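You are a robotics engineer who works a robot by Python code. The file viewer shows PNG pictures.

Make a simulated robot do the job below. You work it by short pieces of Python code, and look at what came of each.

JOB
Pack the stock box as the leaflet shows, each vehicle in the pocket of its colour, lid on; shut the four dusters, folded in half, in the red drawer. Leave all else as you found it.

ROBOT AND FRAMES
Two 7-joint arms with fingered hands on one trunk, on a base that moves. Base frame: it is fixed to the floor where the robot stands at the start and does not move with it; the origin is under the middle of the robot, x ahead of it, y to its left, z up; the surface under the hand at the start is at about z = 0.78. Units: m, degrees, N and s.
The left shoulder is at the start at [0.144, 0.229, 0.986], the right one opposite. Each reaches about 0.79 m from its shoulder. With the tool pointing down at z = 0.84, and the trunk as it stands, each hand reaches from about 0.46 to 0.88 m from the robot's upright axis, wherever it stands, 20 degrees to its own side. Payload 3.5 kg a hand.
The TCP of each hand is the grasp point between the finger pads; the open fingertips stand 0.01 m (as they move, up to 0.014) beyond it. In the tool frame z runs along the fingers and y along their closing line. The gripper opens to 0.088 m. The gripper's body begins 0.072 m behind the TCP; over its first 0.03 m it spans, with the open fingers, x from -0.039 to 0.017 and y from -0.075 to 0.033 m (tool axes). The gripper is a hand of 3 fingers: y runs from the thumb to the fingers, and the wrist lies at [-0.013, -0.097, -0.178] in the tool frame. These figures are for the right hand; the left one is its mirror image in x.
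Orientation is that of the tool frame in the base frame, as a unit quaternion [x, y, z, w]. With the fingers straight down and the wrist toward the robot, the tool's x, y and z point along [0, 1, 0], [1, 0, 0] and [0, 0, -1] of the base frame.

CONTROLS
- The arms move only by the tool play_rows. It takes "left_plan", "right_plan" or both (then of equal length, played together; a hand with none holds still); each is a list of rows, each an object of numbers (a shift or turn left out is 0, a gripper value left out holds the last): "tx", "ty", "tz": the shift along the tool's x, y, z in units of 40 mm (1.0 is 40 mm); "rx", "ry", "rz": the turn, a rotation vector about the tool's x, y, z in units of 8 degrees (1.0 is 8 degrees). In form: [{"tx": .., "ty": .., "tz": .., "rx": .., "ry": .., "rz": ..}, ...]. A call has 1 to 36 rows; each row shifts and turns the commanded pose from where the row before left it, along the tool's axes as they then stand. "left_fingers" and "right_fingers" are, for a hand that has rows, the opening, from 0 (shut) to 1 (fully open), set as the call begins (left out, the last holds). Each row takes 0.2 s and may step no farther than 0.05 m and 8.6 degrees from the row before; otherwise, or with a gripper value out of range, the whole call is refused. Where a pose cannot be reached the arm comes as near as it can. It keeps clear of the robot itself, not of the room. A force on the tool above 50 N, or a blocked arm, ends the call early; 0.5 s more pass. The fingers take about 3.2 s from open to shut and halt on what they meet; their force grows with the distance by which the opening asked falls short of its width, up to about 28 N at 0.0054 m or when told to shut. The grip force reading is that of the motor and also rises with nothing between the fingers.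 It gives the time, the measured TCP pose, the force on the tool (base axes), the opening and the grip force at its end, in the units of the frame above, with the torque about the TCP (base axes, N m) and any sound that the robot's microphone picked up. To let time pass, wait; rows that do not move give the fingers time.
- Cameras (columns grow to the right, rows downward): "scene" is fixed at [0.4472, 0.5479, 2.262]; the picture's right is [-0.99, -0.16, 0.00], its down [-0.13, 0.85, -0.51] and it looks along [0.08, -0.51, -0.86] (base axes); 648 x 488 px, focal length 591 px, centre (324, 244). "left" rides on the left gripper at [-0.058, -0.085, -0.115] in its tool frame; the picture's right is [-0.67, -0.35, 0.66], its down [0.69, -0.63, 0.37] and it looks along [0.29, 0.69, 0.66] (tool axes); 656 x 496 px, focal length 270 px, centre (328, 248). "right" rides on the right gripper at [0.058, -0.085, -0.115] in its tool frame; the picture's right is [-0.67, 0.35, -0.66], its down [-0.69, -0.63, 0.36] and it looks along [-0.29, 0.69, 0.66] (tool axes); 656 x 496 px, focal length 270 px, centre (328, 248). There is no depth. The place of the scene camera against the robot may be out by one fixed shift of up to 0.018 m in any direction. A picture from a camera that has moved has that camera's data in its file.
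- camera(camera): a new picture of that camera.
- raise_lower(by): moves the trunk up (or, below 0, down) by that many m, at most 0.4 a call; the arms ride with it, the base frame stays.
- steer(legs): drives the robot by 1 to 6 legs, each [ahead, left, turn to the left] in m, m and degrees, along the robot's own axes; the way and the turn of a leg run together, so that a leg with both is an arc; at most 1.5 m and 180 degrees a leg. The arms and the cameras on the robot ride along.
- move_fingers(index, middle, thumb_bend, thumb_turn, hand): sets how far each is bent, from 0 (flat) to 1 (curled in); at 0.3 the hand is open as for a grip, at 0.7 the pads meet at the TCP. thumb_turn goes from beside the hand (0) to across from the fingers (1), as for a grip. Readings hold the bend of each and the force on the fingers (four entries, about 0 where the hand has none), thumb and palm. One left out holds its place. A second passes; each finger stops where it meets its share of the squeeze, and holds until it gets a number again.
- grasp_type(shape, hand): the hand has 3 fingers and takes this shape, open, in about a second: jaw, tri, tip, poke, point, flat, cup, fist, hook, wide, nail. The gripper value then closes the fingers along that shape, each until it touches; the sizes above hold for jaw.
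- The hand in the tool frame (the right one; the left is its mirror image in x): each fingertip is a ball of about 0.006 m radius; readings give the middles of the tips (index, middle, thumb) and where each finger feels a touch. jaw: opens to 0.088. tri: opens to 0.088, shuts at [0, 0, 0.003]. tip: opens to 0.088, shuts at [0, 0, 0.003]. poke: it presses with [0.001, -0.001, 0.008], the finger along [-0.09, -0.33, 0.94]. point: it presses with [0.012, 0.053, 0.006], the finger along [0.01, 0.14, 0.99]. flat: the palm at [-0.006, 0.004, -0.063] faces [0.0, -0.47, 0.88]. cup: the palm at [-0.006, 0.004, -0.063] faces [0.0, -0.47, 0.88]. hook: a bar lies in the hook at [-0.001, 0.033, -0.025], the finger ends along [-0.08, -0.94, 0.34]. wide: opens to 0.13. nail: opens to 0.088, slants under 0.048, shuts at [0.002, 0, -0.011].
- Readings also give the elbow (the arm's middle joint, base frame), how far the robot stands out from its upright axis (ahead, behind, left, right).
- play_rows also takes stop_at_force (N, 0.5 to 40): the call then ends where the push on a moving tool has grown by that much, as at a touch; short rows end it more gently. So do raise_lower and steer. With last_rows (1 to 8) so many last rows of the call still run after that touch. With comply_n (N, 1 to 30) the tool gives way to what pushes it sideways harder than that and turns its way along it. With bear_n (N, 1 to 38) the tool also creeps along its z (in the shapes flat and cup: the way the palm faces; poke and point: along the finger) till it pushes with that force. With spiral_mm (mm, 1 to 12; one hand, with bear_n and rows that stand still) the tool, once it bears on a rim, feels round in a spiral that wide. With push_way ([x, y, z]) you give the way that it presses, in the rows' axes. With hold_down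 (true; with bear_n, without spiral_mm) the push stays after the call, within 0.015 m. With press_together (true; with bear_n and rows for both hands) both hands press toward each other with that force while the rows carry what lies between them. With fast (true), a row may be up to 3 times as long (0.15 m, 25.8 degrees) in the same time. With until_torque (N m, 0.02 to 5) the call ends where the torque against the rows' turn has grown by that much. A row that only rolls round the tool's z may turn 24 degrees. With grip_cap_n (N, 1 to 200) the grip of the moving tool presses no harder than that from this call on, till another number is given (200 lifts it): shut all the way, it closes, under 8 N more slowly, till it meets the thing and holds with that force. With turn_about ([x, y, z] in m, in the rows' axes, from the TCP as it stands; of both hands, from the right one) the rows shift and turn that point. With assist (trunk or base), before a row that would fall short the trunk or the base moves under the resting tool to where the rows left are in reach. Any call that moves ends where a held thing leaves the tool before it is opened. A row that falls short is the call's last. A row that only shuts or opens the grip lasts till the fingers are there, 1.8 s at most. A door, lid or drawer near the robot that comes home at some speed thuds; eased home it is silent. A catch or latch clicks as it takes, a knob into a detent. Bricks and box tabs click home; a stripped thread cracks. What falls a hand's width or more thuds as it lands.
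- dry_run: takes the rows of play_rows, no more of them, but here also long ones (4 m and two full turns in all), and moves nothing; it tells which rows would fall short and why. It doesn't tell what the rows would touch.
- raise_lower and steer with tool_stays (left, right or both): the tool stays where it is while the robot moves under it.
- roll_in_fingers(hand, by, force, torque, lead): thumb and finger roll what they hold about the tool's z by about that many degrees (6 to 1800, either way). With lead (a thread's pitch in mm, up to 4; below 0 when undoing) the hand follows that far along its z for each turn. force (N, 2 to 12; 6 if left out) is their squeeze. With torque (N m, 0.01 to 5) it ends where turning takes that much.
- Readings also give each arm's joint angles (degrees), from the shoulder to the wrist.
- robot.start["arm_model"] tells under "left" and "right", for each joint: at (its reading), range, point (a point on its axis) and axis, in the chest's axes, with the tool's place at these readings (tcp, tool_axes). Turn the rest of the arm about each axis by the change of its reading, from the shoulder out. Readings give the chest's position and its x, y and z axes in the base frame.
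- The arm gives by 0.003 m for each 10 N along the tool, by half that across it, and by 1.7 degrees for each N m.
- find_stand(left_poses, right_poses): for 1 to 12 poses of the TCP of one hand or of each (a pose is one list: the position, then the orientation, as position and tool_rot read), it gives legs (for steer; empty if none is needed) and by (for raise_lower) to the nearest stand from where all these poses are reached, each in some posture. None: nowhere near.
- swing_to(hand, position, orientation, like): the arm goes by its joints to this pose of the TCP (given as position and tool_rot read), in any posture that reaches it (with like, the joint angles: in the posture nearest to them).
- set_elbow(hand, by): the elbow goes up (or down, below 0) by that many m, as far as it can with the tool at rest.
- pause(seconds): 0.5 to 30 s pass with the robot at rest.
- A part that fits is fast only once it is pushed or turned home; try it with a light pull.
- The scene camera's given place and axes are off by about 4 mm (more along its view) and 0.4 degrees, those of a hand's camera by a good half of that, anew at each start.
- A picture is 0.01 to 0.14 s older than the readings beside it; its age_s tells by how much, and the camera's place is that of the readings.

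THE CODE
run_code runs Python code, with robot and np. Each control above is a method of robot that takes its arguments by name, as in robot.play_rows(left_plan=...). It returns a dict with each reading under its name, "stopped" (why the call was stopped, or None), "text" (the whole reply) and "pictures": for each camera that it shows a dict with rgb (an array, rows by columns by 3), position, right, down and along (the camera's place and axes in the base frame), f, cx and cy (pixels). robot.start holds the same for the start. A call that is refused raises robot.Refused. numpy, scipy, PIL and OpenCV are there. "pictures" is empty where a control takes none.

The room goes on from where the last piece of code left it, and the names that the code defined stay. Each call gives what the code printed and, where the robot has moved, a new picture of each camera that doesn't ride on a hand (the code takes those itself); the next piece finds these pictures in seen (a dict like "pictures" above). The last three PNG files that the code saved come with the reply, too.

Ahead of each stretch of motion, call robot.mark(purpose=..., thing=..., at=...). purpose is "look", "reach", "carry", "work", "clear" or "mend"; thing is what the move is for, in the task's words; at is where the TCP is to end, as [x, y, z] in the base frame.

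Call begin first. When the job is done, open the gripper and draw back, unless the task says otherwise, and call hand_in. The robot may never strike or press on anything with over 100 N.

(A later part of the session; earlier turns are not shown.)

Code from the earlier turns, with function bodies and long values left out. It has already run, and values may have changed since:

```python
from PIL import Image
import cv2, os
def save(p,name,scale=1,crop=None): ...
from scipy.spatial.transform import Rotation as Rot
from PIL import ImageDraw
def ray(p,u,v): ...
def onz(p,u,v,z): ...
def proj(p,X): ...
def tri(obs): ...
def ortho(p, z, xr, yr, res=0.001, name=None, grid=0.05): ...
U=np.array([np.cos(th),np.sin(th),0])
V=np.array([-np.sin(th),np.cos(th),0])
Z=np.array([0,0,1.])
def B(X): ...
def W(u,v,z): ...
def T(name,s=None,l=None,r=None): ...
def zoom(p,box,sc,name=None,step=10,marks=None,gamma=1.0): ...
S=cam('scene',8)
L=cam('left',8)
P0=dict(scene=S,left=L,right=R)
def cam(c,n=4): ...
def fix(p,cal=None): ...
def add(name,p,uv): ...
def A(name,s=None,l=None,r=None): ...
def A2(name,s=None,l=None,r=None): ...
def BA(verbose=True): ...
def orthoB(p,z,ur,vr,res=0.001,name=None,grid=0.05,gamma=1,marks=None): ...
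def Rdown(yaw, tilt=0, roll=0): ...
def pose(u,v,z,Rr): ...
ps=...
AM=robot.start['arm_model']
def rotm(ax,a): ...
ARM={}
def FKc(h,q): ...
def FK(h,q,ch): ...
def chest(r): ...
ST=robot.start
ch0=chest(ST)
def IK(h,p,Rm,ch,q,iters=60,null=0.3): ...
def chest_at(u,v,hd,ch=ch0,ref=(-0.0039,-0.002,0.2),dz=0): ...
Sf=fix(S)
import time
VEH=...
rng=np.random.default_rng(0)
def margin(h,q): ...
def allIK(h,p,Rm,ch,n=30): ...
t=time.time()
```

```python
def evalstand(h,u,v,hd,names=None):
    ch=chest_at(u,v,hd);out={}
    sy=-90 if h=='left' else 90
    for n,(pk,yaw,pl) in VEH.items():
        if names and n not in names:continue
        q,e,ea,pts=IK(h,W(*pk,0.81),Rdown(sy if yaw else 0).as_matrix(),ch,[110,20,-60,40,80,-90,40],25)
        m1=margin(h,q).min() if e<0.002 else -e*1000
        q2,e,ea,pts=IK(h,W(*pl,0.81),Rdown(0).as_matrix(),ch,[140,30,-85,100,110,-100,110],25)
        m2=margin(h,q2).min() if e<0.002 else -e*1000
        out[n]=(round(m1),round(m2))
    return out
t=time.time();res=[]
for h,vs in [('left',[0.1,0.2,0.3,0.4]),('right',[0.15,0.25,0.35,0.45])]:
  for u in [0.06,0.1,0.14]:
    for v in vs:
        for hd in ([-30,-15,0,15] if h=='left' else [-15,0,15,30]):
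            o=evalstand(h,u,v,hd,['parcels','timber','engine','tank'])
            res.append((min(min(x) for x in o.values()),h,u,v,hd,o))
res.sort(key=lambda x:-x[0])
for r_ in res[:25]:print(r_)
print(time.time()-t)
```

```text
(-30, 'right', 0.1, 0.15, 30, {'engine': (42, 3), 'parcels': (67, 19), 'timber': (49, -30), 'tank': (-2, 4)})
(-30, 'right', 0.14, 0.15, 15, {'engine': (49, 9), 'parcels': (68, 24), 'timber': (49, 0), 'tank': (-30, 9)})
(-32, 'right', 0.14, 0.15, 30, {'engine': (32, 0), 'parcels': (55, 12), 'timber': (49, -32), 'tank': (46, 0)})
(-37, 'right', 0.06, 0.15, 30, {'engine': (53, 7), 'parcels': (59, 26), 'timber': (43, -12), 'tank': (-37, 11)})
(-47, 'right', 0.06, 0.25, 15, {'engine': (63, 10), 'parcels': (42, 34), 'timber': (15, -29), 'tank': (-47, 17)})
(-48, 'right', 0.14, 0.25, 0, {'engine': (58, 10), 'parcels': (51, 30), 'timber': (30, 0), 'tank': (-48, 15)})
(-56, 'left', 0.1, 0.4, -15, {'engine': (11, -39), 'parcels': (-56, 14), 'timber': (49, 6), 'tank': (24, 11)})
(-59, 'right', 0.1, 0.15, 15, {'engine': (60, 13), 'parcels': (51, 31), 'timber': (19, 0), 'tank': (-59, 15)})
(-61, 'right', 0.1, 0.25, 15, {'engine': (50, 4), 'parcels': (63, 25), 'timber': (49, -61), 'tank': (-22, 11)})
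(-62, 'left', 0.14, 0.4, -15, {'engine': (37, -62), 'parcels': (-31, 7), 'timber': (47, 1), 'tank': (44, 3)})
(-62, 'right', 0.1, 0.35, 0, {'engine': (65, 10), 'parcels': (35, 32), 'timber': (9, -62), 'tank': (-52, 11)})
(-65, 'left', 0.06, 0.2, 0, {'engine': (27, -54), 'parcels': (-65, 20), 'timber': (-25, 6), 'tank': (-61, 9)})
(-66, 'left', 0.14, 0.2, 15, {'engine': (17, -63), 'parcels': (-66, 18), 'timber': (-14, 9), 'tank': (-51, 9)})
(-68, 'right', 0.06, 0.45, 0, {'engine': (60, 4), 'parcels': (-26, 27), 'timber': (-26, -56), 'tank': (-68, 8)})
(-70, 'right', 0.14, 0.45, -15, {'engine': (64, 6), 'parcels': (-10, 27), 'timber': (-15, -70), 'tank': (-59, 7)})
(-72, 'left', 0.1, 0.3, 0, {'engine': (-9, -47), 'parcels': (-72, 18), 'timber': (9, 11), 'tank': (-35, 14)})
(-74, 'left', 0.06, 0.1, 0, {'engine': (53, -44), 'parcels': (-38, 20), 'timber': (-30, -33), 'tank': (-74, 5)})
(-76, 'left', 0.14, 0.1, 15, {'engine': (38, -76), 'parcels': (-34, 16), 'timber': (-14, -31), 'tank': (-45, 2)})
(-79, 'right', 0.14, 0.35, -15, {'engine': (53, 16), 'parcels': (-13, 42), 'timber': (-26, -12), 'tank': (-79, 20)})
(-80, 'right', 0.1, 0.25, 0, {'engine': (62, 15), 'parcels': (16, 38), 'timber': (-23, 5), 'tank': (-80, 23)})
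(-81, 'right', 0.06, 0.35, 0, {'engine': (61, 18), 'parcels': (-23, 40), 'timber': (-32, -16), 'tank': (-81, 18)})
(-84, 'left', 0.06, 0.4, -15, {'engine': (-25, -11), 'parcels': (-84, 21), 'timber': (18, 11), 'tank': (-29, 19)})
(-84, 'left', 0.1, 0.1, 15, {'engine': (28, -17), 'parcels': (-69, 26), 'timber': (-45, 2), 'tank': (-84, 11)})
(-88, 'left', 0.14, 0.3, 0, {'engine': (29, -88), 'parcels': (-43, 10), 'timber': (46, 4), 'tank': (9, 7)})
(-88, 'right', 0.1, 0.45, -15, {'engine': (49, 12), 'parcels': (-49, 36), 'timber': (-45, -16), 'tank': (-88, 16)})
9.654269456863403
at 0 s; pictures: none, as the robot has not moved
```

```python
from scipy.spatial.transform import Slerp
LAST=dict(ST)
def upd(r):
    for k,v in r.items():
        if k not in('pictures',):LAST[k]=v
    return r
def cur(h): return np.array(LAST[h+'_position']),Rot.from_quat(LAST[h+'_tool_rot'])
def show(r,hs=('left','right')):
    print('t',r.get('time'),'stopped:',r.get('stopped'))
    for h in hs:
        if h+'_position' in r:
            Rm=Rot.from_quat(r[h+'_tool_rot']).as_matrix()
            print(h,'B',B(r[h+'_position']),'y',B(Rm[:,1]).round(3),'z',B(Rm[:,2]).round(3),'F',B(r[h+'_wrist_force']).round(1),'gap',r[h+'_finger_gap'],'grip',r[h+'_finger_force'],'ff',r.get(h+'_finger forces'),'\n   q',r[h+'_joint angles'],'elbow',B(r[h+'_elbow']).round(3))
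def dense(p0,R0,wps,blend=0.04,n=40):
    # polyline with rounded corners; returns positions, rotations
    Ps=[np.array(p0,float)]+[np.array(w[0],float) for w in wps];Rs=[R0]+[w[1] for w in wps]
    Ls=[max(np.linalg.norm(Ps[i+1]-Ps[i]),0.3*(Rs[i+1]*Rs[i].inv()).magnitude(),1e-6) for i in range(len(wps))]
    def at(i,s): return Ps[i]+(Ps[i+1]-Ps[i])*s,Rot.from_rotvec((Rs[i+1]*Rs[i].inv()).as_rotvec()*s)*Rs[i]
    bl=[0]+[min(wps[i][2] if len(wps[i])>2 else blend,0.5*Ls[i],0.5*Ls[i+1]) for i in range(len(wps)-1)]+[0]
    out=[]
    for i in range(len(wps)):
        for s in np.linspace(bl[i]/Ls[i],1-bl[i+1]/Ls[i],n):out.append(at(i,s))
        if i<len(wps)-1 and bl[i+1]>0:
            for s in np.linspace(0,1,n)[1:-1]:
                a=at(i,1-bl[i+1]/Ls[i]*(1-s));b=at(i+1,bl[i+1]/Ls[i+1]*s)
                out.append((a[0]*(1-s)+b[0]*s,Rot.from_rotvec((b[1]*a[1].inv()).as_rotvec()*s)*a[1]))
    return np.array([o[0] for o in out]),Rot.concatenate([o[1] for o in out])
def sample(p0,R0,wps,step=0.035,ang=7,blend=0.04,N=None,ease=(1,1)):
    Pp,RR=dense(p0,R0,wps,blend)
    d=np.maximum(np.linalg.norm(np.diff(Pp,axis=0),axis=1)/step,np.degrees((RR[1:]*RR[:-1].inv()).magnitude())/ang)+1e-9
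    s=np.r_[0,np.cumsum(d)];tot=s[-1]
    def prof(n):
        w=np.ones(n)
        if n>=4:
            if ease[0]:w[0]=.45;w[1]=.8
            if ease[1]:w[-1]=.35;w[-2]=.7
        return w
    n=1
    while prof(n).sum()<tot:n+=1
    if N:n=max(n,N)
    w=prof(n);ss=np.minimum(np.cumsum(w)/w.sum()*tot,tot)
    sl=Slerp(s,RR)
    return [(np.array([np.interp(x,s,Pp[:,k]) for k in range(3)]),sl(x)) for x in ss]
def torows(p0,R0,poses):
    rows=[];p,Rr=np.array(p0),R0
    for pp,RR in poses:
        t=Rr.inv().apply(pp-p)/0.04;rv=np.degrees((Rr.inv()*RR).as_rotvec())/8
        rows.append(dict(zip(['tx','ty','tz','rx','ry','rz'],[round(float(x),5) for x in np.r_[t,rv]])))
        p,Rr=pp,RR
    return rows
def plan(h,wps,**k):
    p0,R0=cur(h);ps=sample(p0,R0,wps,**k);return torows(p0,R0,ps),ps
def follow(h,ps,q=None,ch=None,pr=True):
    q=np.array(LAST[h+'_joint angles']) if q is None else q;ch=ch or chest(LAST);out=[]
    for p,Rr in ps:
        q,e,ea,pts=IK(h,p,Rr.as_matrix(),ch,q,14,0.1);out.append((q,e,pts))
        if pr:print(B(p).round(3),q.round(0),'m',margin(h,q).min().round(),'e',round(e,3),'elb',B(pts[3]).round(2),'wr',B(pts[5]).round(2))
    return out
def handcam(h,p,Rr):
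    s=-1 if h=='left' else 1
    p0=P0[h];R0=Rot.from_quat(ST[h+'_tool_rot']);t0=np.array(ST[h+'_position'])
    D=Rr*R0.inv()
    return dict(name=h,position=p+D.apply(p0['position']-t0),right=D.apply(p0['right']),down=D.apply(p0['down']),along=D.apply(p0['along']),f=p0['f'],cx=p0['cx'],cy=p0['cy'])
corn=[W(0.845,0.2,1.29),W(0.845,-0.217,1.29),W(0.89,0.2,1.43),W(0.89,-0.217,1.43),W(0.802,0.2,1.146),W(0.802,-0.217,1.146)]
for yaw,tilt,pp in [(0,50,(0.66,0.12,1.22)),(-10,50,(0.66,0.08,1.24)),(-5,58,(0.68,0.08,1.27))]:
    c=handcam('left',W(*pp),Rdown(yaw,tilt));print(B(c['position']),proj(c,np.array(corn)).round().tolist())
rows,ps=plan('left',[(W(0.68,0.08,1.27),Rdown(-5,58))])
follow('left',ps)
print(robot.dry_run(left_plan=rows)['text'])
Lf=fix(L)
for uv in [(263,463),(228,457),(225,450),(260,490)]:print([B(onz(Lf,*uv,z)).round(2) for z in (0,0.1,0.5)])
# upper shelf edge in the scene picture
for z in (1.4,1.45,1.5,1.55):print(B(onz(Sf,163,141,z)))
```

```text
[0.5174 0.0624 1.2279] [[295.0, 255.0], [595.0, -65.0], [246.0, 185.0], [466.0, -101.0], [367.0, 353.0], [807.0, -2.0]]
[0.5095 0.0481 1.2479] [[265.0, 305.0], [516.0, 57.0], [215.0, 231.0], [419.0, 13.0], [336.0, 410.0], [661.0, 125.0]]
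[0.5332 0.0351 1.258 ] [[297.0, 329.0], [599.0, 50.0], [253.0, 248.0], [474.0, 14.0], [370.0, 458.0], [835.0, 124.0]]
[0.524 0.214 1.109] [ 149.   41.  -75.   77.  127. -116.  107.] m 21.0 e 0.0 elb [0.24 0.38 1.18] wr [0.42 0.19 1.28]
[0.538 0.202 1.124] [ 148.   38.  -71.   76.  120. -114.  105.] m 22.0 e 0.0 elb [0.25 0.38 1.17] wr [0.42 0.18 1.29]
[0.555 0.187 1.142] [ 146.   36.  -67.   75.  111. -111.  102.] m 24.0 e 0.0 elb [0.26 0.37 1.17] wr [0.42 0.16 1.29]
[0.573 0.172 1.16 ] [ 145.   33.  -63.   73.  102. -107.   98.] m 25.0 e 0.0 elb [0.27 0.36 1.16] wr [0.42 0.15 1.29]
[0.591 0.156 1.178] [ 144.   30.  -59.   71.   92. -102.   93.] m 26.0 e 0.0 elb [0.27 0.35 1.15] wr [0.42 0.14 1.29]
[0.608 0.141 1.196] [143.  27. -57.  68.  83. -96.  88.] m 27.0 e 0.0 elb [0.28 0.33 1.15] wr [0.43 0.14 1.29]
[0.626 0.126 1.215] [142.  24. -54.  65.  73. -88.  83.] m 28.0 e 0.0 elb [0.29 0.32 1.14] wr [0.44 0.13 1.29]
[0.644 0.111 1.233] [141.  21. -53.  61.  65. -80.  78.] m 29.0 e 0.0 elb [0.29 0.31 1.14] wr [0.45 0.12 1.29]
[0.661 0.096 1.251] [142.  18. -52.  56.  56. -70.  73.] m 28.0 e 0.0 elb [0.3  0.29 1.13] wr [0.46 0.12 1.29]
[0.674 0.085 1.264] [142.  16. -51.  51.  51. -62.  69.] m 28.0 e 0.0 elb [0.3  0.28 1.13] wr [0.47 0.11 1.28]
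[0.68 0.08 1.27] [142.  14. -50.  49.  48. -58.  67.] m 28.0 e 0.0 elb [0.3  0.27 1.13] wr [0.48 0.11 1.28]
every row is in reach
left fingertips at the last pose, as now bent (base frame): [[0.67, -0.232, 1.312], [0.678, -0.22, 1.313], [0.627, -0.201, 1.229]]
[array([0.21, 1.68, 0.  ]), array([0.23, 1.55, 0.1 ]), array([0.32, 1.04, 0.5 ])]
[array([0.22, 2.04, 0.  ]), array([0.24, 1.89, 0.1 ]), array([0.32, 1.26, 0.5 ])]
[array([0.25, 2.09, 0.  ]), array([0.27, 1.93, 0.1 ]), array([0.34, 1.28, 0.5 ])]
[array([0.1 , 1.69, 0.  ]), array([0.13, 1.56, 0.1 ]), array([0.25, 1.05, 0.5 ])]
[0.8222 0.2475 1.4   ]
[0.7845 0.2723 1.45  ]
[0.7468 0.2972 1.5   ]
[0.7091 0.322  1.55  ]
at 0 s; pictures: scene
```

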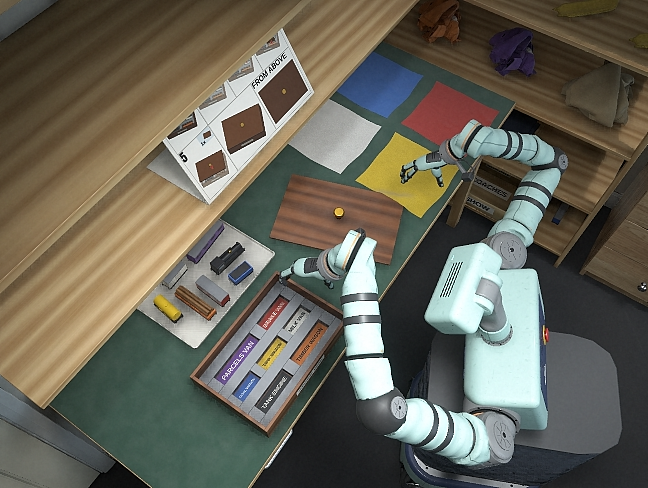

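```python
HM=np.array([(0,235),(85,268),(125,235),(190,198),(245,192),(300,214),(330,236),(316,262),(290,262),(322,318),(385,365),(404,400),(392,412),(345,392),(215,320),(135,425),(120,496),(0,496)],np.float32)
def free(uv,h='left'):
    u,v=uv
    if h=='right':u=656-u
    return min(-cv2.pointPolygonTest(HM,(float(u),float(v)),True),u,656-u,v,496-v)
grid=np.array([W(0.845+0.045*a,0.2-0.417*b,1.29+0.14*a) for a in (0,.5,1) for b in np.linspace(0,1,9)])
best=[]
p0,R0=cur('left')
for yaw in range(-20,41,5):
  for tilt in range(35,80,5):
   for roll in (-30,-15,0,15,30):
    Rr=Rdown(yaw,tilt,roll);off=handcam('left',np.zeros(3),Rr)
    for cu in (0.48,0.52,0.56,0.6):
      for cv in (0.0,0.06,0.12):
       for cz in (1.24,1.3):
        c=dict(off);c['position']=W(cu,cv,cz);uv=proj(c,grid)
        if uv.min()<8 or uv[:,0].max()>648 or uv[:,1].max()>488:continue
        if min(free(x) for x in uv)<8:continue
        resn=min(np.linalg.norm(np.diff(uv[9:18],axis=0),axis=1).min()/52,np.linalg.norm(uv[18:]-uv[:9],axis=1).min()/147)
        tp=c['position']-off['position']
        if B(tp)[0]>0.72:continue
        best.append((round(resn,2),round(np.degrees((Rr*R0.inv()).magnitude())),yaw,tilt,roll,B(tp).round(3),(cu,cv,cz)))
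best.sort(key=lambda b:-(b[0]-0.004*b[1]))
for b in best[:12]:print(b)
```

```text
(np.float64(0.62), 68, -15, 60, 15, array([0.623, 0.11 , 1.326]), (0.48, 0.06, 1.3))
(np.float64(0.59), 66, -20, 55, 30, array([0.617, 0.064, 1.33 ]), (0.48, 0.0, 1.3))
(np.float64(0.6), 69, -20, 60, 30, array([0.614, 0.065, 1.339]), (0.48, 0.0, 1.3))
(np.float64(0.58), 66, -15, 35, -30, array([0.697, 0.076, 1.184]), (0.56, 0.12, 1.24))
(np.float64(0.54), 73, -20, 65, 30, array([0.61 , 0.066, 1.288]), (0.48, 0.0, 1.24))
at 0 s; pictures: none, as the robot has not moved
```

```python
def go(h,wps,fingers=None,dry=False,step=0.035,ang=7,blend=0.04,N=None,ease=(1,1),hold=0,**k):
    rows,ps=plan(h,wps,step=step,ang=ang,blend=blend,N=N,ease=ease)
    rows+= [dict(tx=0)]*hold
    if dry:
        print(len(rows),robot.dry_run(**{h+'_plan':rows})['text']);return ps
    kw={h+'_plan':rows}
    if fingers is not None:kw[h+'_fingers']=fingers
    r=upd(robot.play_rows(**kw,**k));show(r,[h])
    e=np.array(r[h+'_position'])-ps[-1][0]
    print('   err mm',(B(e)*1000).round(1),'deg',np.degrees((Rot.from_quat(r[h+'_tool_rot'])*ps[-1][1].inv()).magnitude()).round(2),'rows',len(rows))
    return r
tgt=(W(0.635,0.11,1.31),Rdown(-15,60,13))
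rows,ps=plan('left',[tgt]);d=robot.dry_run(left_plan=rows)['text'];print(d)
if 'every row is in reach' in d:
    robot.mark(purpose='look',thing='leaflet',at=list(tgt[0]))
    r=go('left',[tgt]);print(r['text'])
    L1=cam('left',10);zoom(L1,(0,0,656,496),2.2,'a.png',50)
```

```text
every row is in reach
left fingertips at the last pose, as now bent (base frame): [[0.639, -0.188, 1.353], [0.646, -0.176, 1.355], [0.602, -0.151, 1.268]]
t 3.6 stopped: None
left B [0.6331 0.1107 1.3117] y [ 0.479 -0.133  0.868] z [ 0.875 -0.002 -0.484] F [-1.9  0.5  0.5] gap 0.0876 grip 0.1 ff [0.0, 0.0, 0.1, 0.0, 0.0, 0.0] 
   q [149.1, 28.3, -63.3, 62.7, 58.6, -60.0, 70.4] elbow [0.265 0.324 1.174]
   err mm [-1.9  0.7  1.7] deg 0.3 rows 12
time: 3.6
left_position: [0.6206, -0.1672, 1.3117]
left_tool_rot: [0.756, 0.413, 0.3, 0.41]
left_wrist_force: [-1.5, 1.3, 0.5]
left_moment: [-0.23, -0.1, 0.02]
left_finger_gap: 0.0876
left_finger_force: 0.1
left_shape: jaw
left_bend: [0.3, 0.3, 0.3, 0.97]
left_finger forces: [0.0, 0.0, 0.1, 0.0, 0.0, 0.0]
left_fingertips: [[-0.0053, 0.0487, 0.0023], [0.0093, 0.05, 0.0033], [0.0004, -0.0499, 0.0008]]
left_joint angles: [149.1, 28.3, -63.3, 62.7, 58.6, -60.0, 70.4]
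left_elbow: [0.377, 0.182, 1.174]
right_position: [0.3253, -0.4194, 0.9854]
right_tool_rot: [0.708, 0.706, 0.0, -0.001]
right_wrist_force: [-0.2, -0.2, -0.3]
right_moment: [0.02, -0.09, -0.01]
right_finger_gap: 0.0876
right_finger_force: 0.1
right_shape: jaw
right_bend: [0.3, 0.3, 0.3, 0.97]
right_finger forces: [0.1, 0.0, 0.0, 0.0, 0.0, 0.1]
right_fingertips: [[0.0052, 0.0492, 0.0016], [-0.0088, 0.0494, 0.0032], [-0.0002, -0.05, 0.0018]]
right_joint angles: [-51.2, 72.9, 113.2, 130.7, 142.7, -102.1, 54.4]
right_elbow: [-0.004, -0.515, 1.014]
left joints allow a turn about the tool's z of: [60.0, -50.0]
trunk travel left (down, up): [-0.068, 0.386]
robot x, y, heading: [-0.0039, -0.002, 0.2]
stands out: [0.66, 0.24, 0.29, 0.59]
chest position: [0.0882, -0.0018, 0.9705]
chest axes: [[0.9236, 0.0007, -0.3833], [0.0, 1.0, 0.0018], [0.3833, -0.0017, 0.9236]]
at 4 s; pictures: scene, a.png
```

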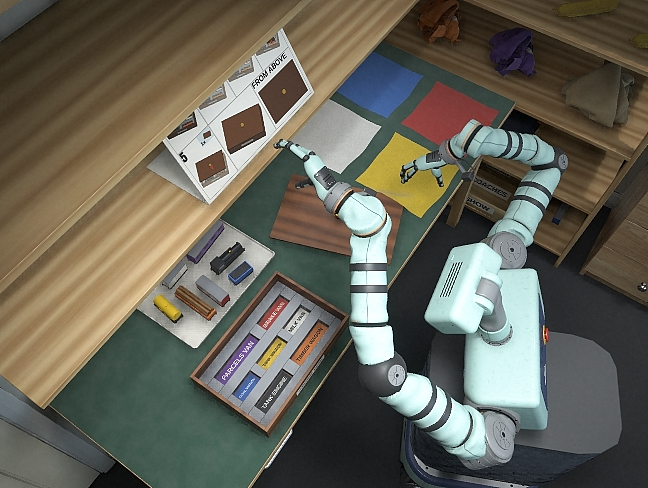

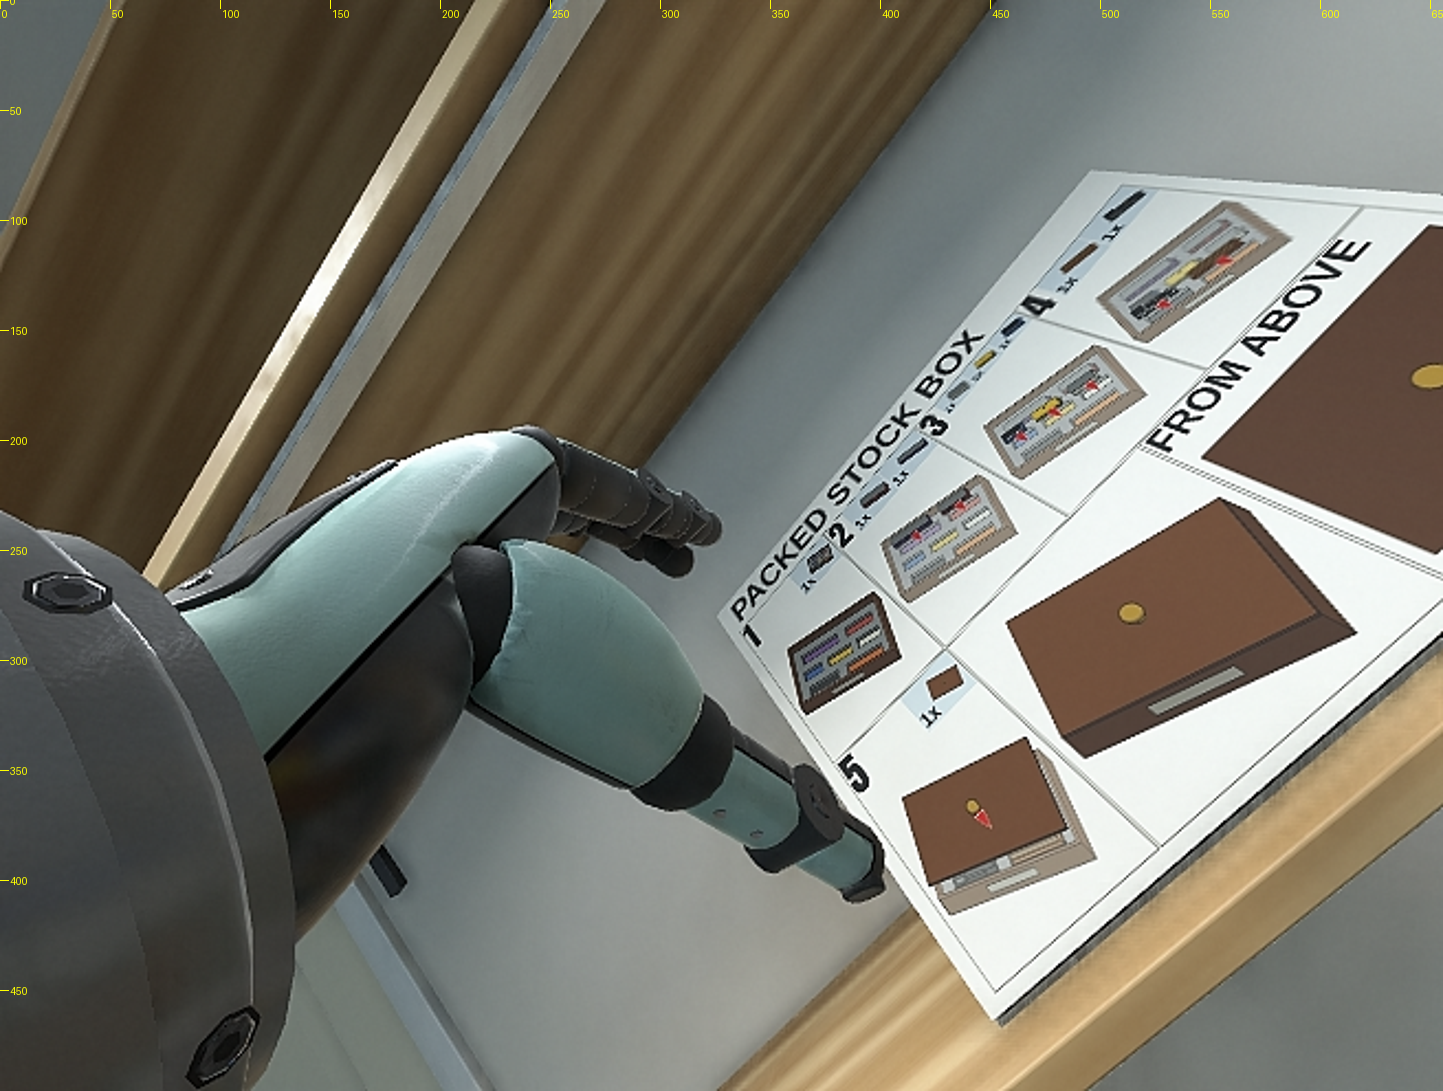

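```python
L1=cam('left',24)
src=np.float32([[717,617],[1091,170],[1207,370],[836,765]])/2.2
# corners: top-left, top-right, row line right, row line left
src=np.float32([[717/2.2,617/2.2],[1091/2.2,170/2.2],[1390/2.2,191/2.2],[826/2.2,772/2.2]])
dst=np.float32([[0,0],[3000,0],[3000,1000],[0,1000]])
H=cv2.getPerspectiveTransform(src-0.5,dst)
im=cv2.warpPerspective(L1['rgb'],H,(3000,1000),flags=cv2.INTER_LANCZOS4)
Image.fromarray(im[:,:1500]).save('a.png');Image.fromarray(im[:,1500:]).save('b.png')
zoom(L1,(430,70,610,230),8,'c.png',0,gamma=0.8)
```

```text
at 4 s; pictures: a.png, b.png, c.png
```

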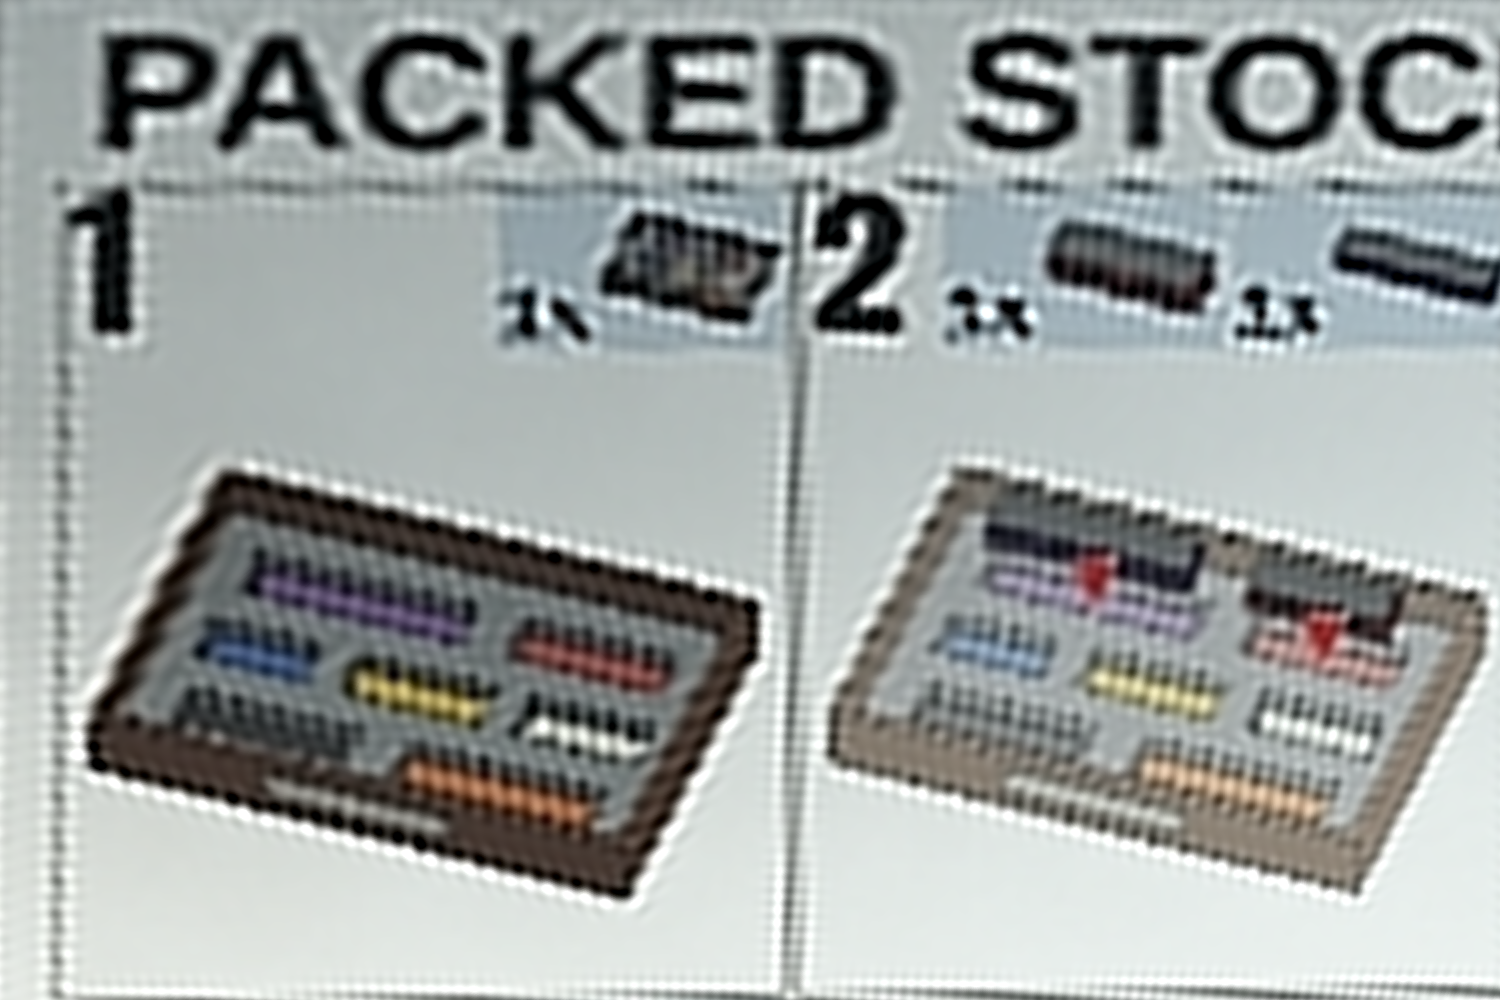

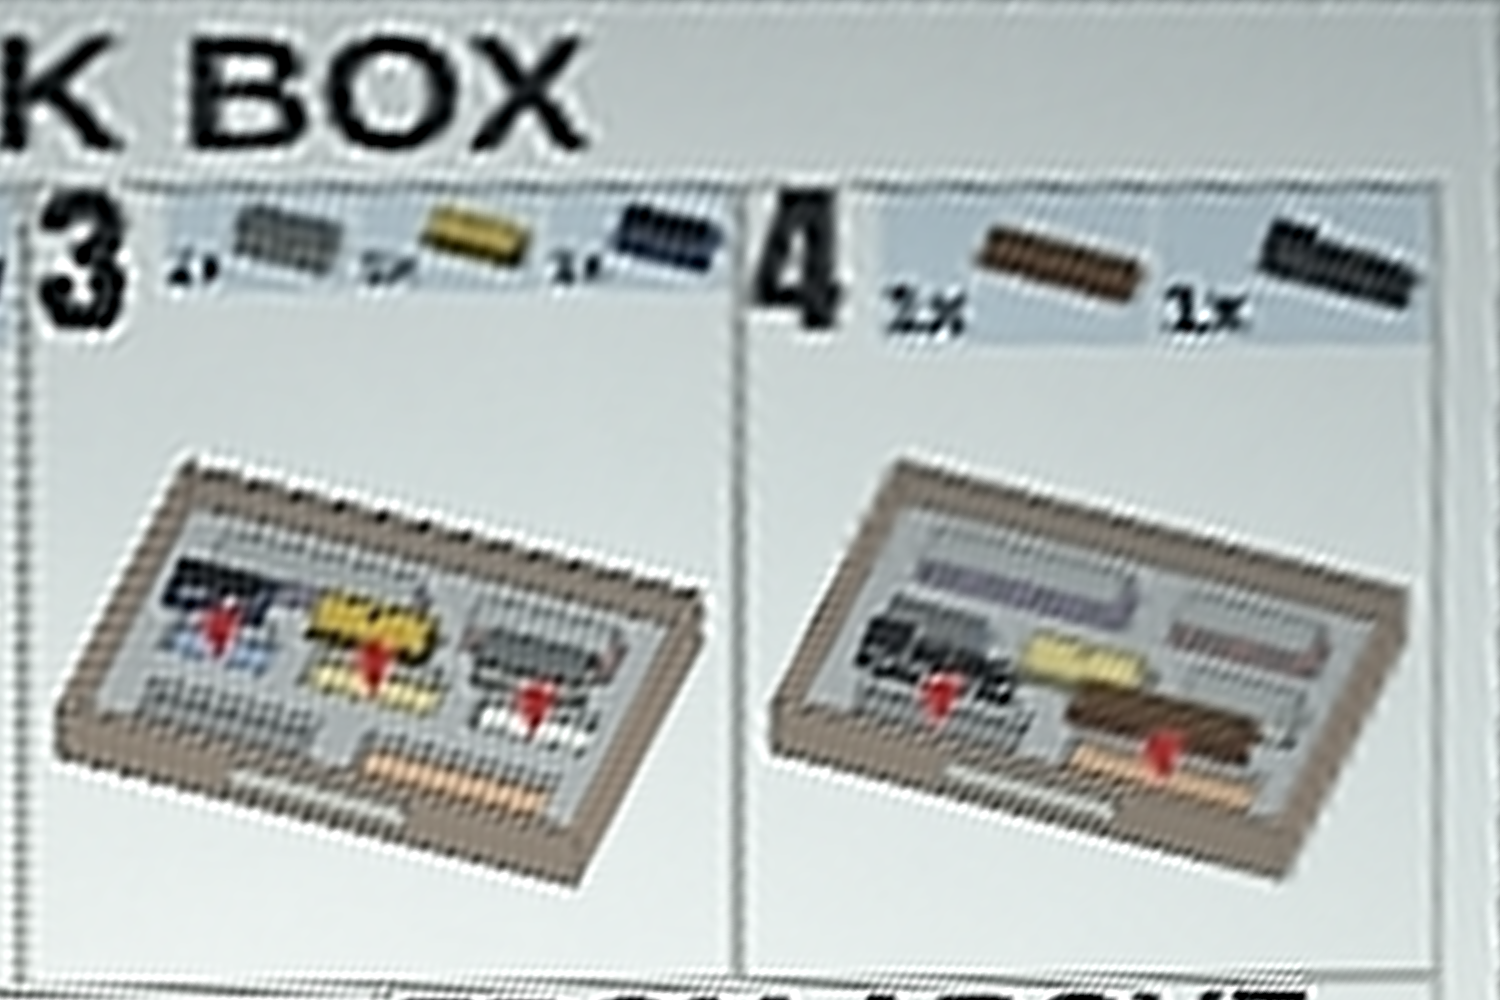

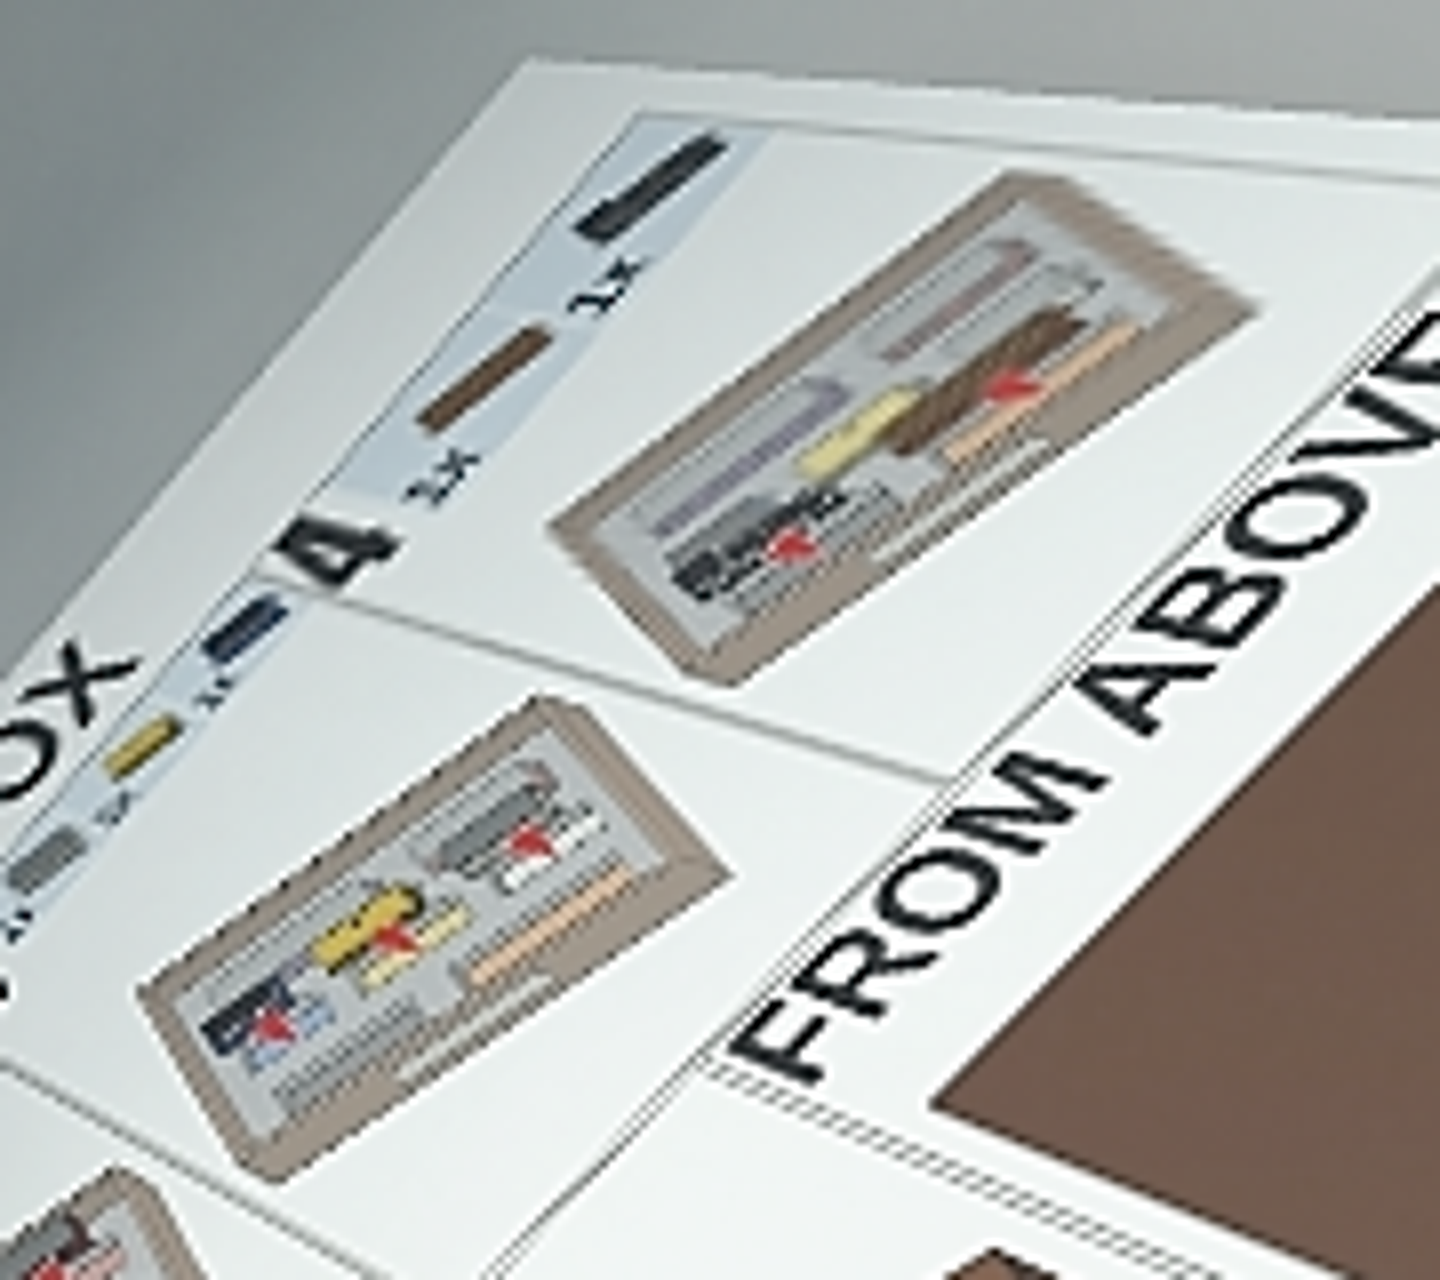

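```python
def ev1(h,ch,n,roll,tilt=0):
    pk,yaw,pl=VEH[n];sy=-90 if h=='left' else 90
    q,e,ea,pts=IK(h,W(*pk,0.81),Rdown(sy if yaw else 0,tilt,roll).as_matrix(),ch,[110,20,-60,40,80,-90,40 if not yaw else -20],22)
    m1=margin(h,q).min() if e<0.002 else -e*1000
    q2,e,ea,pts=IK(h,W(*pl,0.81),Rdown(0,tilt,roll).as_matrix(),ch,[140,30,-85,100,110,-100,110],22)
    m2=margin(h,q2).min() if e<0.002 else -e*1000
    return round(m1),round(m2)
print(B(Rdown(0,0,20).apply([0,0,1])))
t=time.time();res=[]
for u in [0.06,0.1,0.14]:
  for v in [0.05,0.12,0.2,0.28]:
    for hd in [0,12,25,40]:
        ch=chest_at(u,v,hd);o={}
        for n in ['parcels','milk','timber','engine','tank']:
            c=[(min(x),rl,x) for rl in (-20,-10,0,10,20) for x in [ev1('right',ch,n,rl)]]
            b=max(c,key=lambda a:min(a[0],20)-0.05*abs(a[1]));o[n]=(b[1],b[2])
        res.append((min(min(x[1]) for x in o.values()),u,v,hd,o))
res.sort(key=lambda x:-x[0])
for r_ in res[:14]:print(r_)
print(time.time()-t)
```

```text
[-0.      0.342  -0.9397]
(9, 0.1, 0.05, 40, {'parcels': (0, (67, 20)), 'milk': (-20, (9, 10)), 'timber': (-20, (63, 9)), 'engine': (-20, (45, 20)), 'tank': (-20, (50, 19))})
(9, 0.14, 0.12, 25, {'parcels': (-10, (60, 25)), 'milk': (-20, (30, 11)), 'timber': (-20, (59, 9)), 'engine': (-20, (44, 19)), 'tank': (-20, (55, 19))})
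(9, 0.14, 0.2, 12, {'parcels': (0, (69, 22)), 'milk': (-20, (9, 10)), 'timber': (-20, (60, 10)), 'engine': (-20, (48, 16)), 'tank': (-20, (45, 20))})
(7, 0.14, 0.05, 40, {'parcels': (-10, (58, 21)), 'milk': (-20, (46, 7)), 'timber': (-20, (52, 7)), 'engine': (-20, (42, 17)), 'tank': (-20, (65, 16))})
(5, 0.06, 0.05, 40, {'parcels': (0, (60, 26)), 'milk': (0, (18, 5)), 'timber': (-20, (67, 11)), 'engine': (-20, (49, 23)), 'tank': (-20, (22, 23))})
(5, 0.06, 0.12, 40, {'parcels': (0, (67, 22)), 'milk': (-20, (26, 6)), 'timber': (-20, (64, 5)), 'engine': (-20, (53, 18)), 'tank': (-20, (50, 18))})
(4, 0.1, 0.12, 25, {'parcels': (0, (65, 25)), 'milk': (0, (33, 4)), 'timber': (-20, (68, 12)), 'engine': (-20, (47, 23)), 'tank': (-20, (35, 23))})
(2, 0.06, 0.2, 25, {'parcels': (0, (57, 28)), 'milk': (-10, (17, 2)), 'timber': (-20, (64, 5)), 'engine': (-20, (55, 21)), 'tank': (-20, (36, 22))})
(2, 0.1, 0.2, 25, {'parcels': (0, (69, 20)), 'milk': (-20, (41, 2)), 'timber': (-20, (59, 2)), 'engine': (-20, (48, 17)), 'tank': (-20, (58, 18))})
(1, 0.1, 0.12, 40, {'parcels': (-10, (63, 20)), 'milk': (-20, (52, 1)), 'timber': (-20, (52, 3)), 'engine': (-20, (42, 15)), 'tank': (-20, (66, 14))})
(1, 0.14, 0.05, 25, {'parcels': (0, (66, 25)), 'milk': (0, (23, 1)), 'timber': (-20, (59, 13)), 'engine': (-10, (49, 19)), 'tank': (-20, (25, 24))})
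(0, 0.1, 0.2, 12, {'parcels': (0, (52, 30)), 'milk': (10, (28, 0)), 'timber': (-20, (56, 14)), 'engine': (-20, (52, 20)), 'tank': (-20, (9, 25))})
(-2, 0.14, 0.28, 0, {'parcels': (0, (55, 29)), 'milk': (-10, (-2, 3)), 'timber': (-20, (51, 6)), 'engine': (-10, (58, 15)), 'tank': (-20, (32, 22))})
(-6, 0.1, 0.28, 12, {'parcels': (0, (60, 27)), 'milk': (-20, (21, 2)), 'timber': (-20, (63, -6)), 'engine': (-20, (56, 17)), 'tank': (-20, (45, 21))})
38.622246742248535
at 4 s; pictures: none, as the robot has not moved
```

```python
wp=[(W(0.46,0.40,1.10),Rdown(-15,20,0),0.15),(W(0.25,0.57,0.95),Rdown(-15,0,0))]
rows,ps=plan('left',wp,step=0.045)
follow('left',ps);print(robot.dry_run(left_plan=rows)['text'])
c=handcam('left',W(0.39,0.69,0.95),Rdown(-15));print(B(c['position']))
for X in [(0.44,0.485,0.7),(0.44,0.3,0.6),(0.44,0.7,0.6),(0.57,0.31,0.81),(0.5,0.17,0.81),(0.65,0.46,0.81),(0.85,0.3,0.81)]:
    uv=proj(c,W(*X));print(X,uv.round(),round(free(uv)))
chA=chest_at(0.14,0.12,25.2)
for q,pts in allIK('right',W(0.80,0.27,0.90),Rdown(90,0,-20).as_matrix(),chA,40):print(q.round(),B(pts[3]).round(2))
print()
for q,pts in allIK('right',W(0.90,0.165,0.88),Rdown(0,0,-10).as_matrix(),chA,40):print(q.round(),B(pts[3]).round(2))
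```

```text
[0.625 0.125 1.301] [146.  30. -60.  67.  60. -63.  69.] m 24.0 e 0.0 elb [0.27 0.34 1.16] wr [0.42 0.15 1.31]
[0.61  0.15  1.283] [142.  35. -56.  74.  64. -68.  68.] m 28.0 e 0.0 elb [0.26 0.37 1.15] wr [0.41 0.18 1.31]
[0.591 0.181 1.26 ] [138.  41. -53.  82.  71. -72.  66.] m 32.0 e 0.0 elb [0.26 0.41 1.14] wr [0.39 0.21 1.3 ]
[0.572 0.213 1.237] [134.  47. -50.  88.  78. -75.  64.] m 36.0 e 0.0 elb [0.24 0.44 1.12] wr [0.38 0.25 1.29]
[0.553 0.244 1.214] [130.  53. -48.  92.  85. -77.  62.] m 40.0 e 0.0 elb [0.23 0.47 1.11] wr [0.37 0.28 1.28]
[0.534 0.276 1.191] [126.  58. -45.  96.  93. -79.  59.] m 44.0 e 0.0 elb [0.21 0.49 1.1 ] wr [0.35 0.32 1.27]
[0.515 0.307 1.168] [122.  64. -43.  98. 100. -80.  55.] m 46.0 e 0.0 elb [0.18 0.51 1.09] wr [0.34 0.35 1.26]
[0.495 0.337 1.145] [118.  69. -41. 100. 107. -82.  51.] m 44.0 e 0.0 elb [0.16 0.53 1.08] wr [0.33 0.38 1.25]
[0.473 0.367 1.123] [114.  75. -40. 102. 114. -83.  47.] m 42.0 e 0.0 elb [0.13 0.54 1.06] wr [0.32 0.41 1.24]
[0.449 0.395 1.1  ] [109.  80. -37. 104. 120. -84.  42.] m 40.0 e 0.0 elb [0.1  0.56 1.06] wr [0.3  0.44 1.23]
[0.424 0.423 1.078] [104.  86. -35. 105. 126. -84.  38.] m 38.0 e 0.0 elb [0.07 0.56 1.05] wr [0.29 0.47 1.22]
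[0.397 0.449 1.056] [ 97.  93. -33. 106. 132. -83.  32.] m 32.0 e 0.0 elb [0.04 0.57 1.05] wr [0.27 0.5  1.2 ]
[0.369 0.474 1.035] [ 89. 100. -30. 108. 137. -81.  24.] m 27.0 e 0.0 elb [0.   0.56 1.05] wr [0.25 0.52 1.19]
[0.34  0.497 1.014] [ 81. 109. -30. 108. 144. -77.  14.] m 20.0 e 0.0 elb [-0.04  0.55  1.06] wr [0.22 0.54 1.18]
[0.31  0.521 0.993] [ 78. 118. -36. 109. 151. -72.   2.] m 13.0 e 0.0 elb [-0.07  0.53  1.09] wr [0.2  0.56 1.16]
[0.281 0.545 0.972] [ 82. 123. -46. 109. 155. -72.  -7.] m 9.0 e 0.0 elb [-0.09  0.52  1.09] wr [0.18 0.58 1.14]
[0.26  0.562 0.957] [ 87. 125. -54. 109. 156. -74. -11.] m 8.0 e 0.0 elb [-0.1   0.51  1.09] wr [0.17 0.6  1.13]
[0.25 0.57 0.95] [ 91. 126. -60. 108. 156. -75. -12.] m 8.0 e 0.0 elb [-0.11  0.51  1.09] wr [0.16 0.61 1.13]
every row is in reach
left fingertips at the last pose, as now bent (base frame): [[0.499, 0.375, 0.948], [0.509, 0.385, 0.947], [0.426, 0.442, 0.949]]
[0.2924 0.6566 1.0643]
(0.44, 0.485, 0.7) [538. 190.] 118
(0.44, 0.3, 0.6) [631. 115.] 25
(0.44, 0.7, 0.6) [460. 339.] 78
(0.57, 0.31, 0.81) [501.   1.] 1
(0.5, 0.17, 0.81) [ 653. -142.] -142
(0.65, 0.46, 0.81) [389. 103.] 103
(0.85, 0.3, 0.81) [368.  31.] 31
[  99.   65.  -53.   96. -117.   77.  141.] [ 0.67 -0.09  0.99]
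[132. -22. 102.  96.  84. 122.  26.] [0.48 0.26 1.01]
[ 125.  -22.   91.   96.   -0. -130.  -61.] [0.49 0.26 0.98]
[ 98.  64. -51.  96. 106. -79.   5.] [ 0.67 -0.09  0.99]
[ 114.   70.  -75.   96. -103.   63.  146.] [ 0.66 -0.1   1.04]
[ 82.  11.  16.  95. 139. 156.  63.] [0.61 0.1  0.83]
[127.  71. -94.  96. -91.  52. 148.] [ 0.65 -0.09  1.09]

[ 111.   64.  -74.   81.   96. -107.   98.] [ 0.67 -0.07  1.03]
[ 96.  -4.  46.  81.  87. 116. 131.] [0.58 0.18 0.88]
[ 102.   -9.   59.   81.  -30. -106.   19.] [0.56 0.2  0.9 ]
[ 133.   63. -110.   81. -126.   86. -136.] [ 0.65 -0.06  1.1 ]
[  94.   -2.   42.   81.  -10. -119.   32.] [0.58 0.17 0.87]
[117. -14.  84.  82. -55. -86.   5.] [0.54 0.23 0.96]
at 4 s; pictures: scene
```

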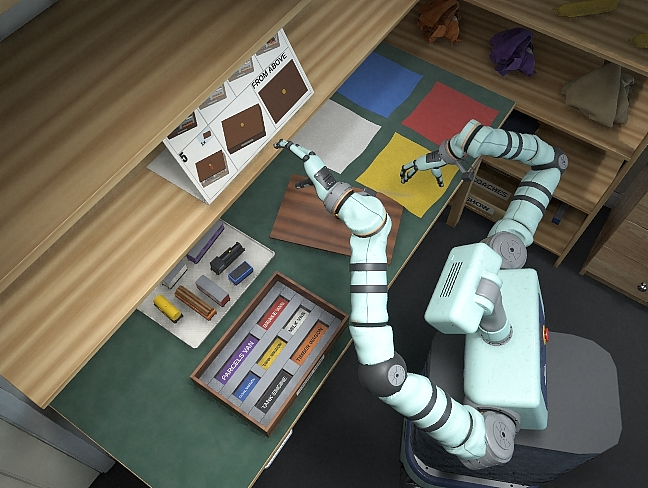

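```python
wp=[(W(0.39,0.60,0.97),Rdown(-20,0,0))]
rows,ps=plan('left',wp,step=0.045)
o=follow('left',ps,pr=False);print(o[-1][0].round(),B(o[-1][2][3]))
d=robot.dry_run(left_plan=rows)['text'];print(d)
if 'every row is in reach' in d:
    robot.mark(purpose='clear',thing='leaflet',at=list(wp[-1][0]))
    r=go('left',wp,step=0.045)
    L2=cam('left',8);zoom(L2,(0,0,656,496),2.2,'a.png',50)
```

```text
[  88.   87.  -33.   78.  141. -103.    6.] [0.0602 0.5723 1.0131]
every row is in reach
left fingertips at the last pose, as now bent (base frame): [[0.635, 0.341, 0.967], [0.646, 0.35, 0.966], [0.569, 0.414, 0.968]]
t 7.9 stopped: None
left B [0.3882 0.5986 0.9696] y [ 0.94  -0.342  0.   ] z [-0.001 -0.004 -1.   ] F [-1.8  0.5  0.5] gap 0.0876 grip 0.1 ff [0.1, 0.0, 0.1, 0.0, 0.0, 0.0] 
   q [105.9, 94.0, -61.5, 80.2, 146.9, -91.8, -2.2] elbow [0.04  0.566 1.051]
   err mm [-1.8 -1.4 -0.4] deg 0.26 rows 17
at 8 s; pictures: scene, a.png
```

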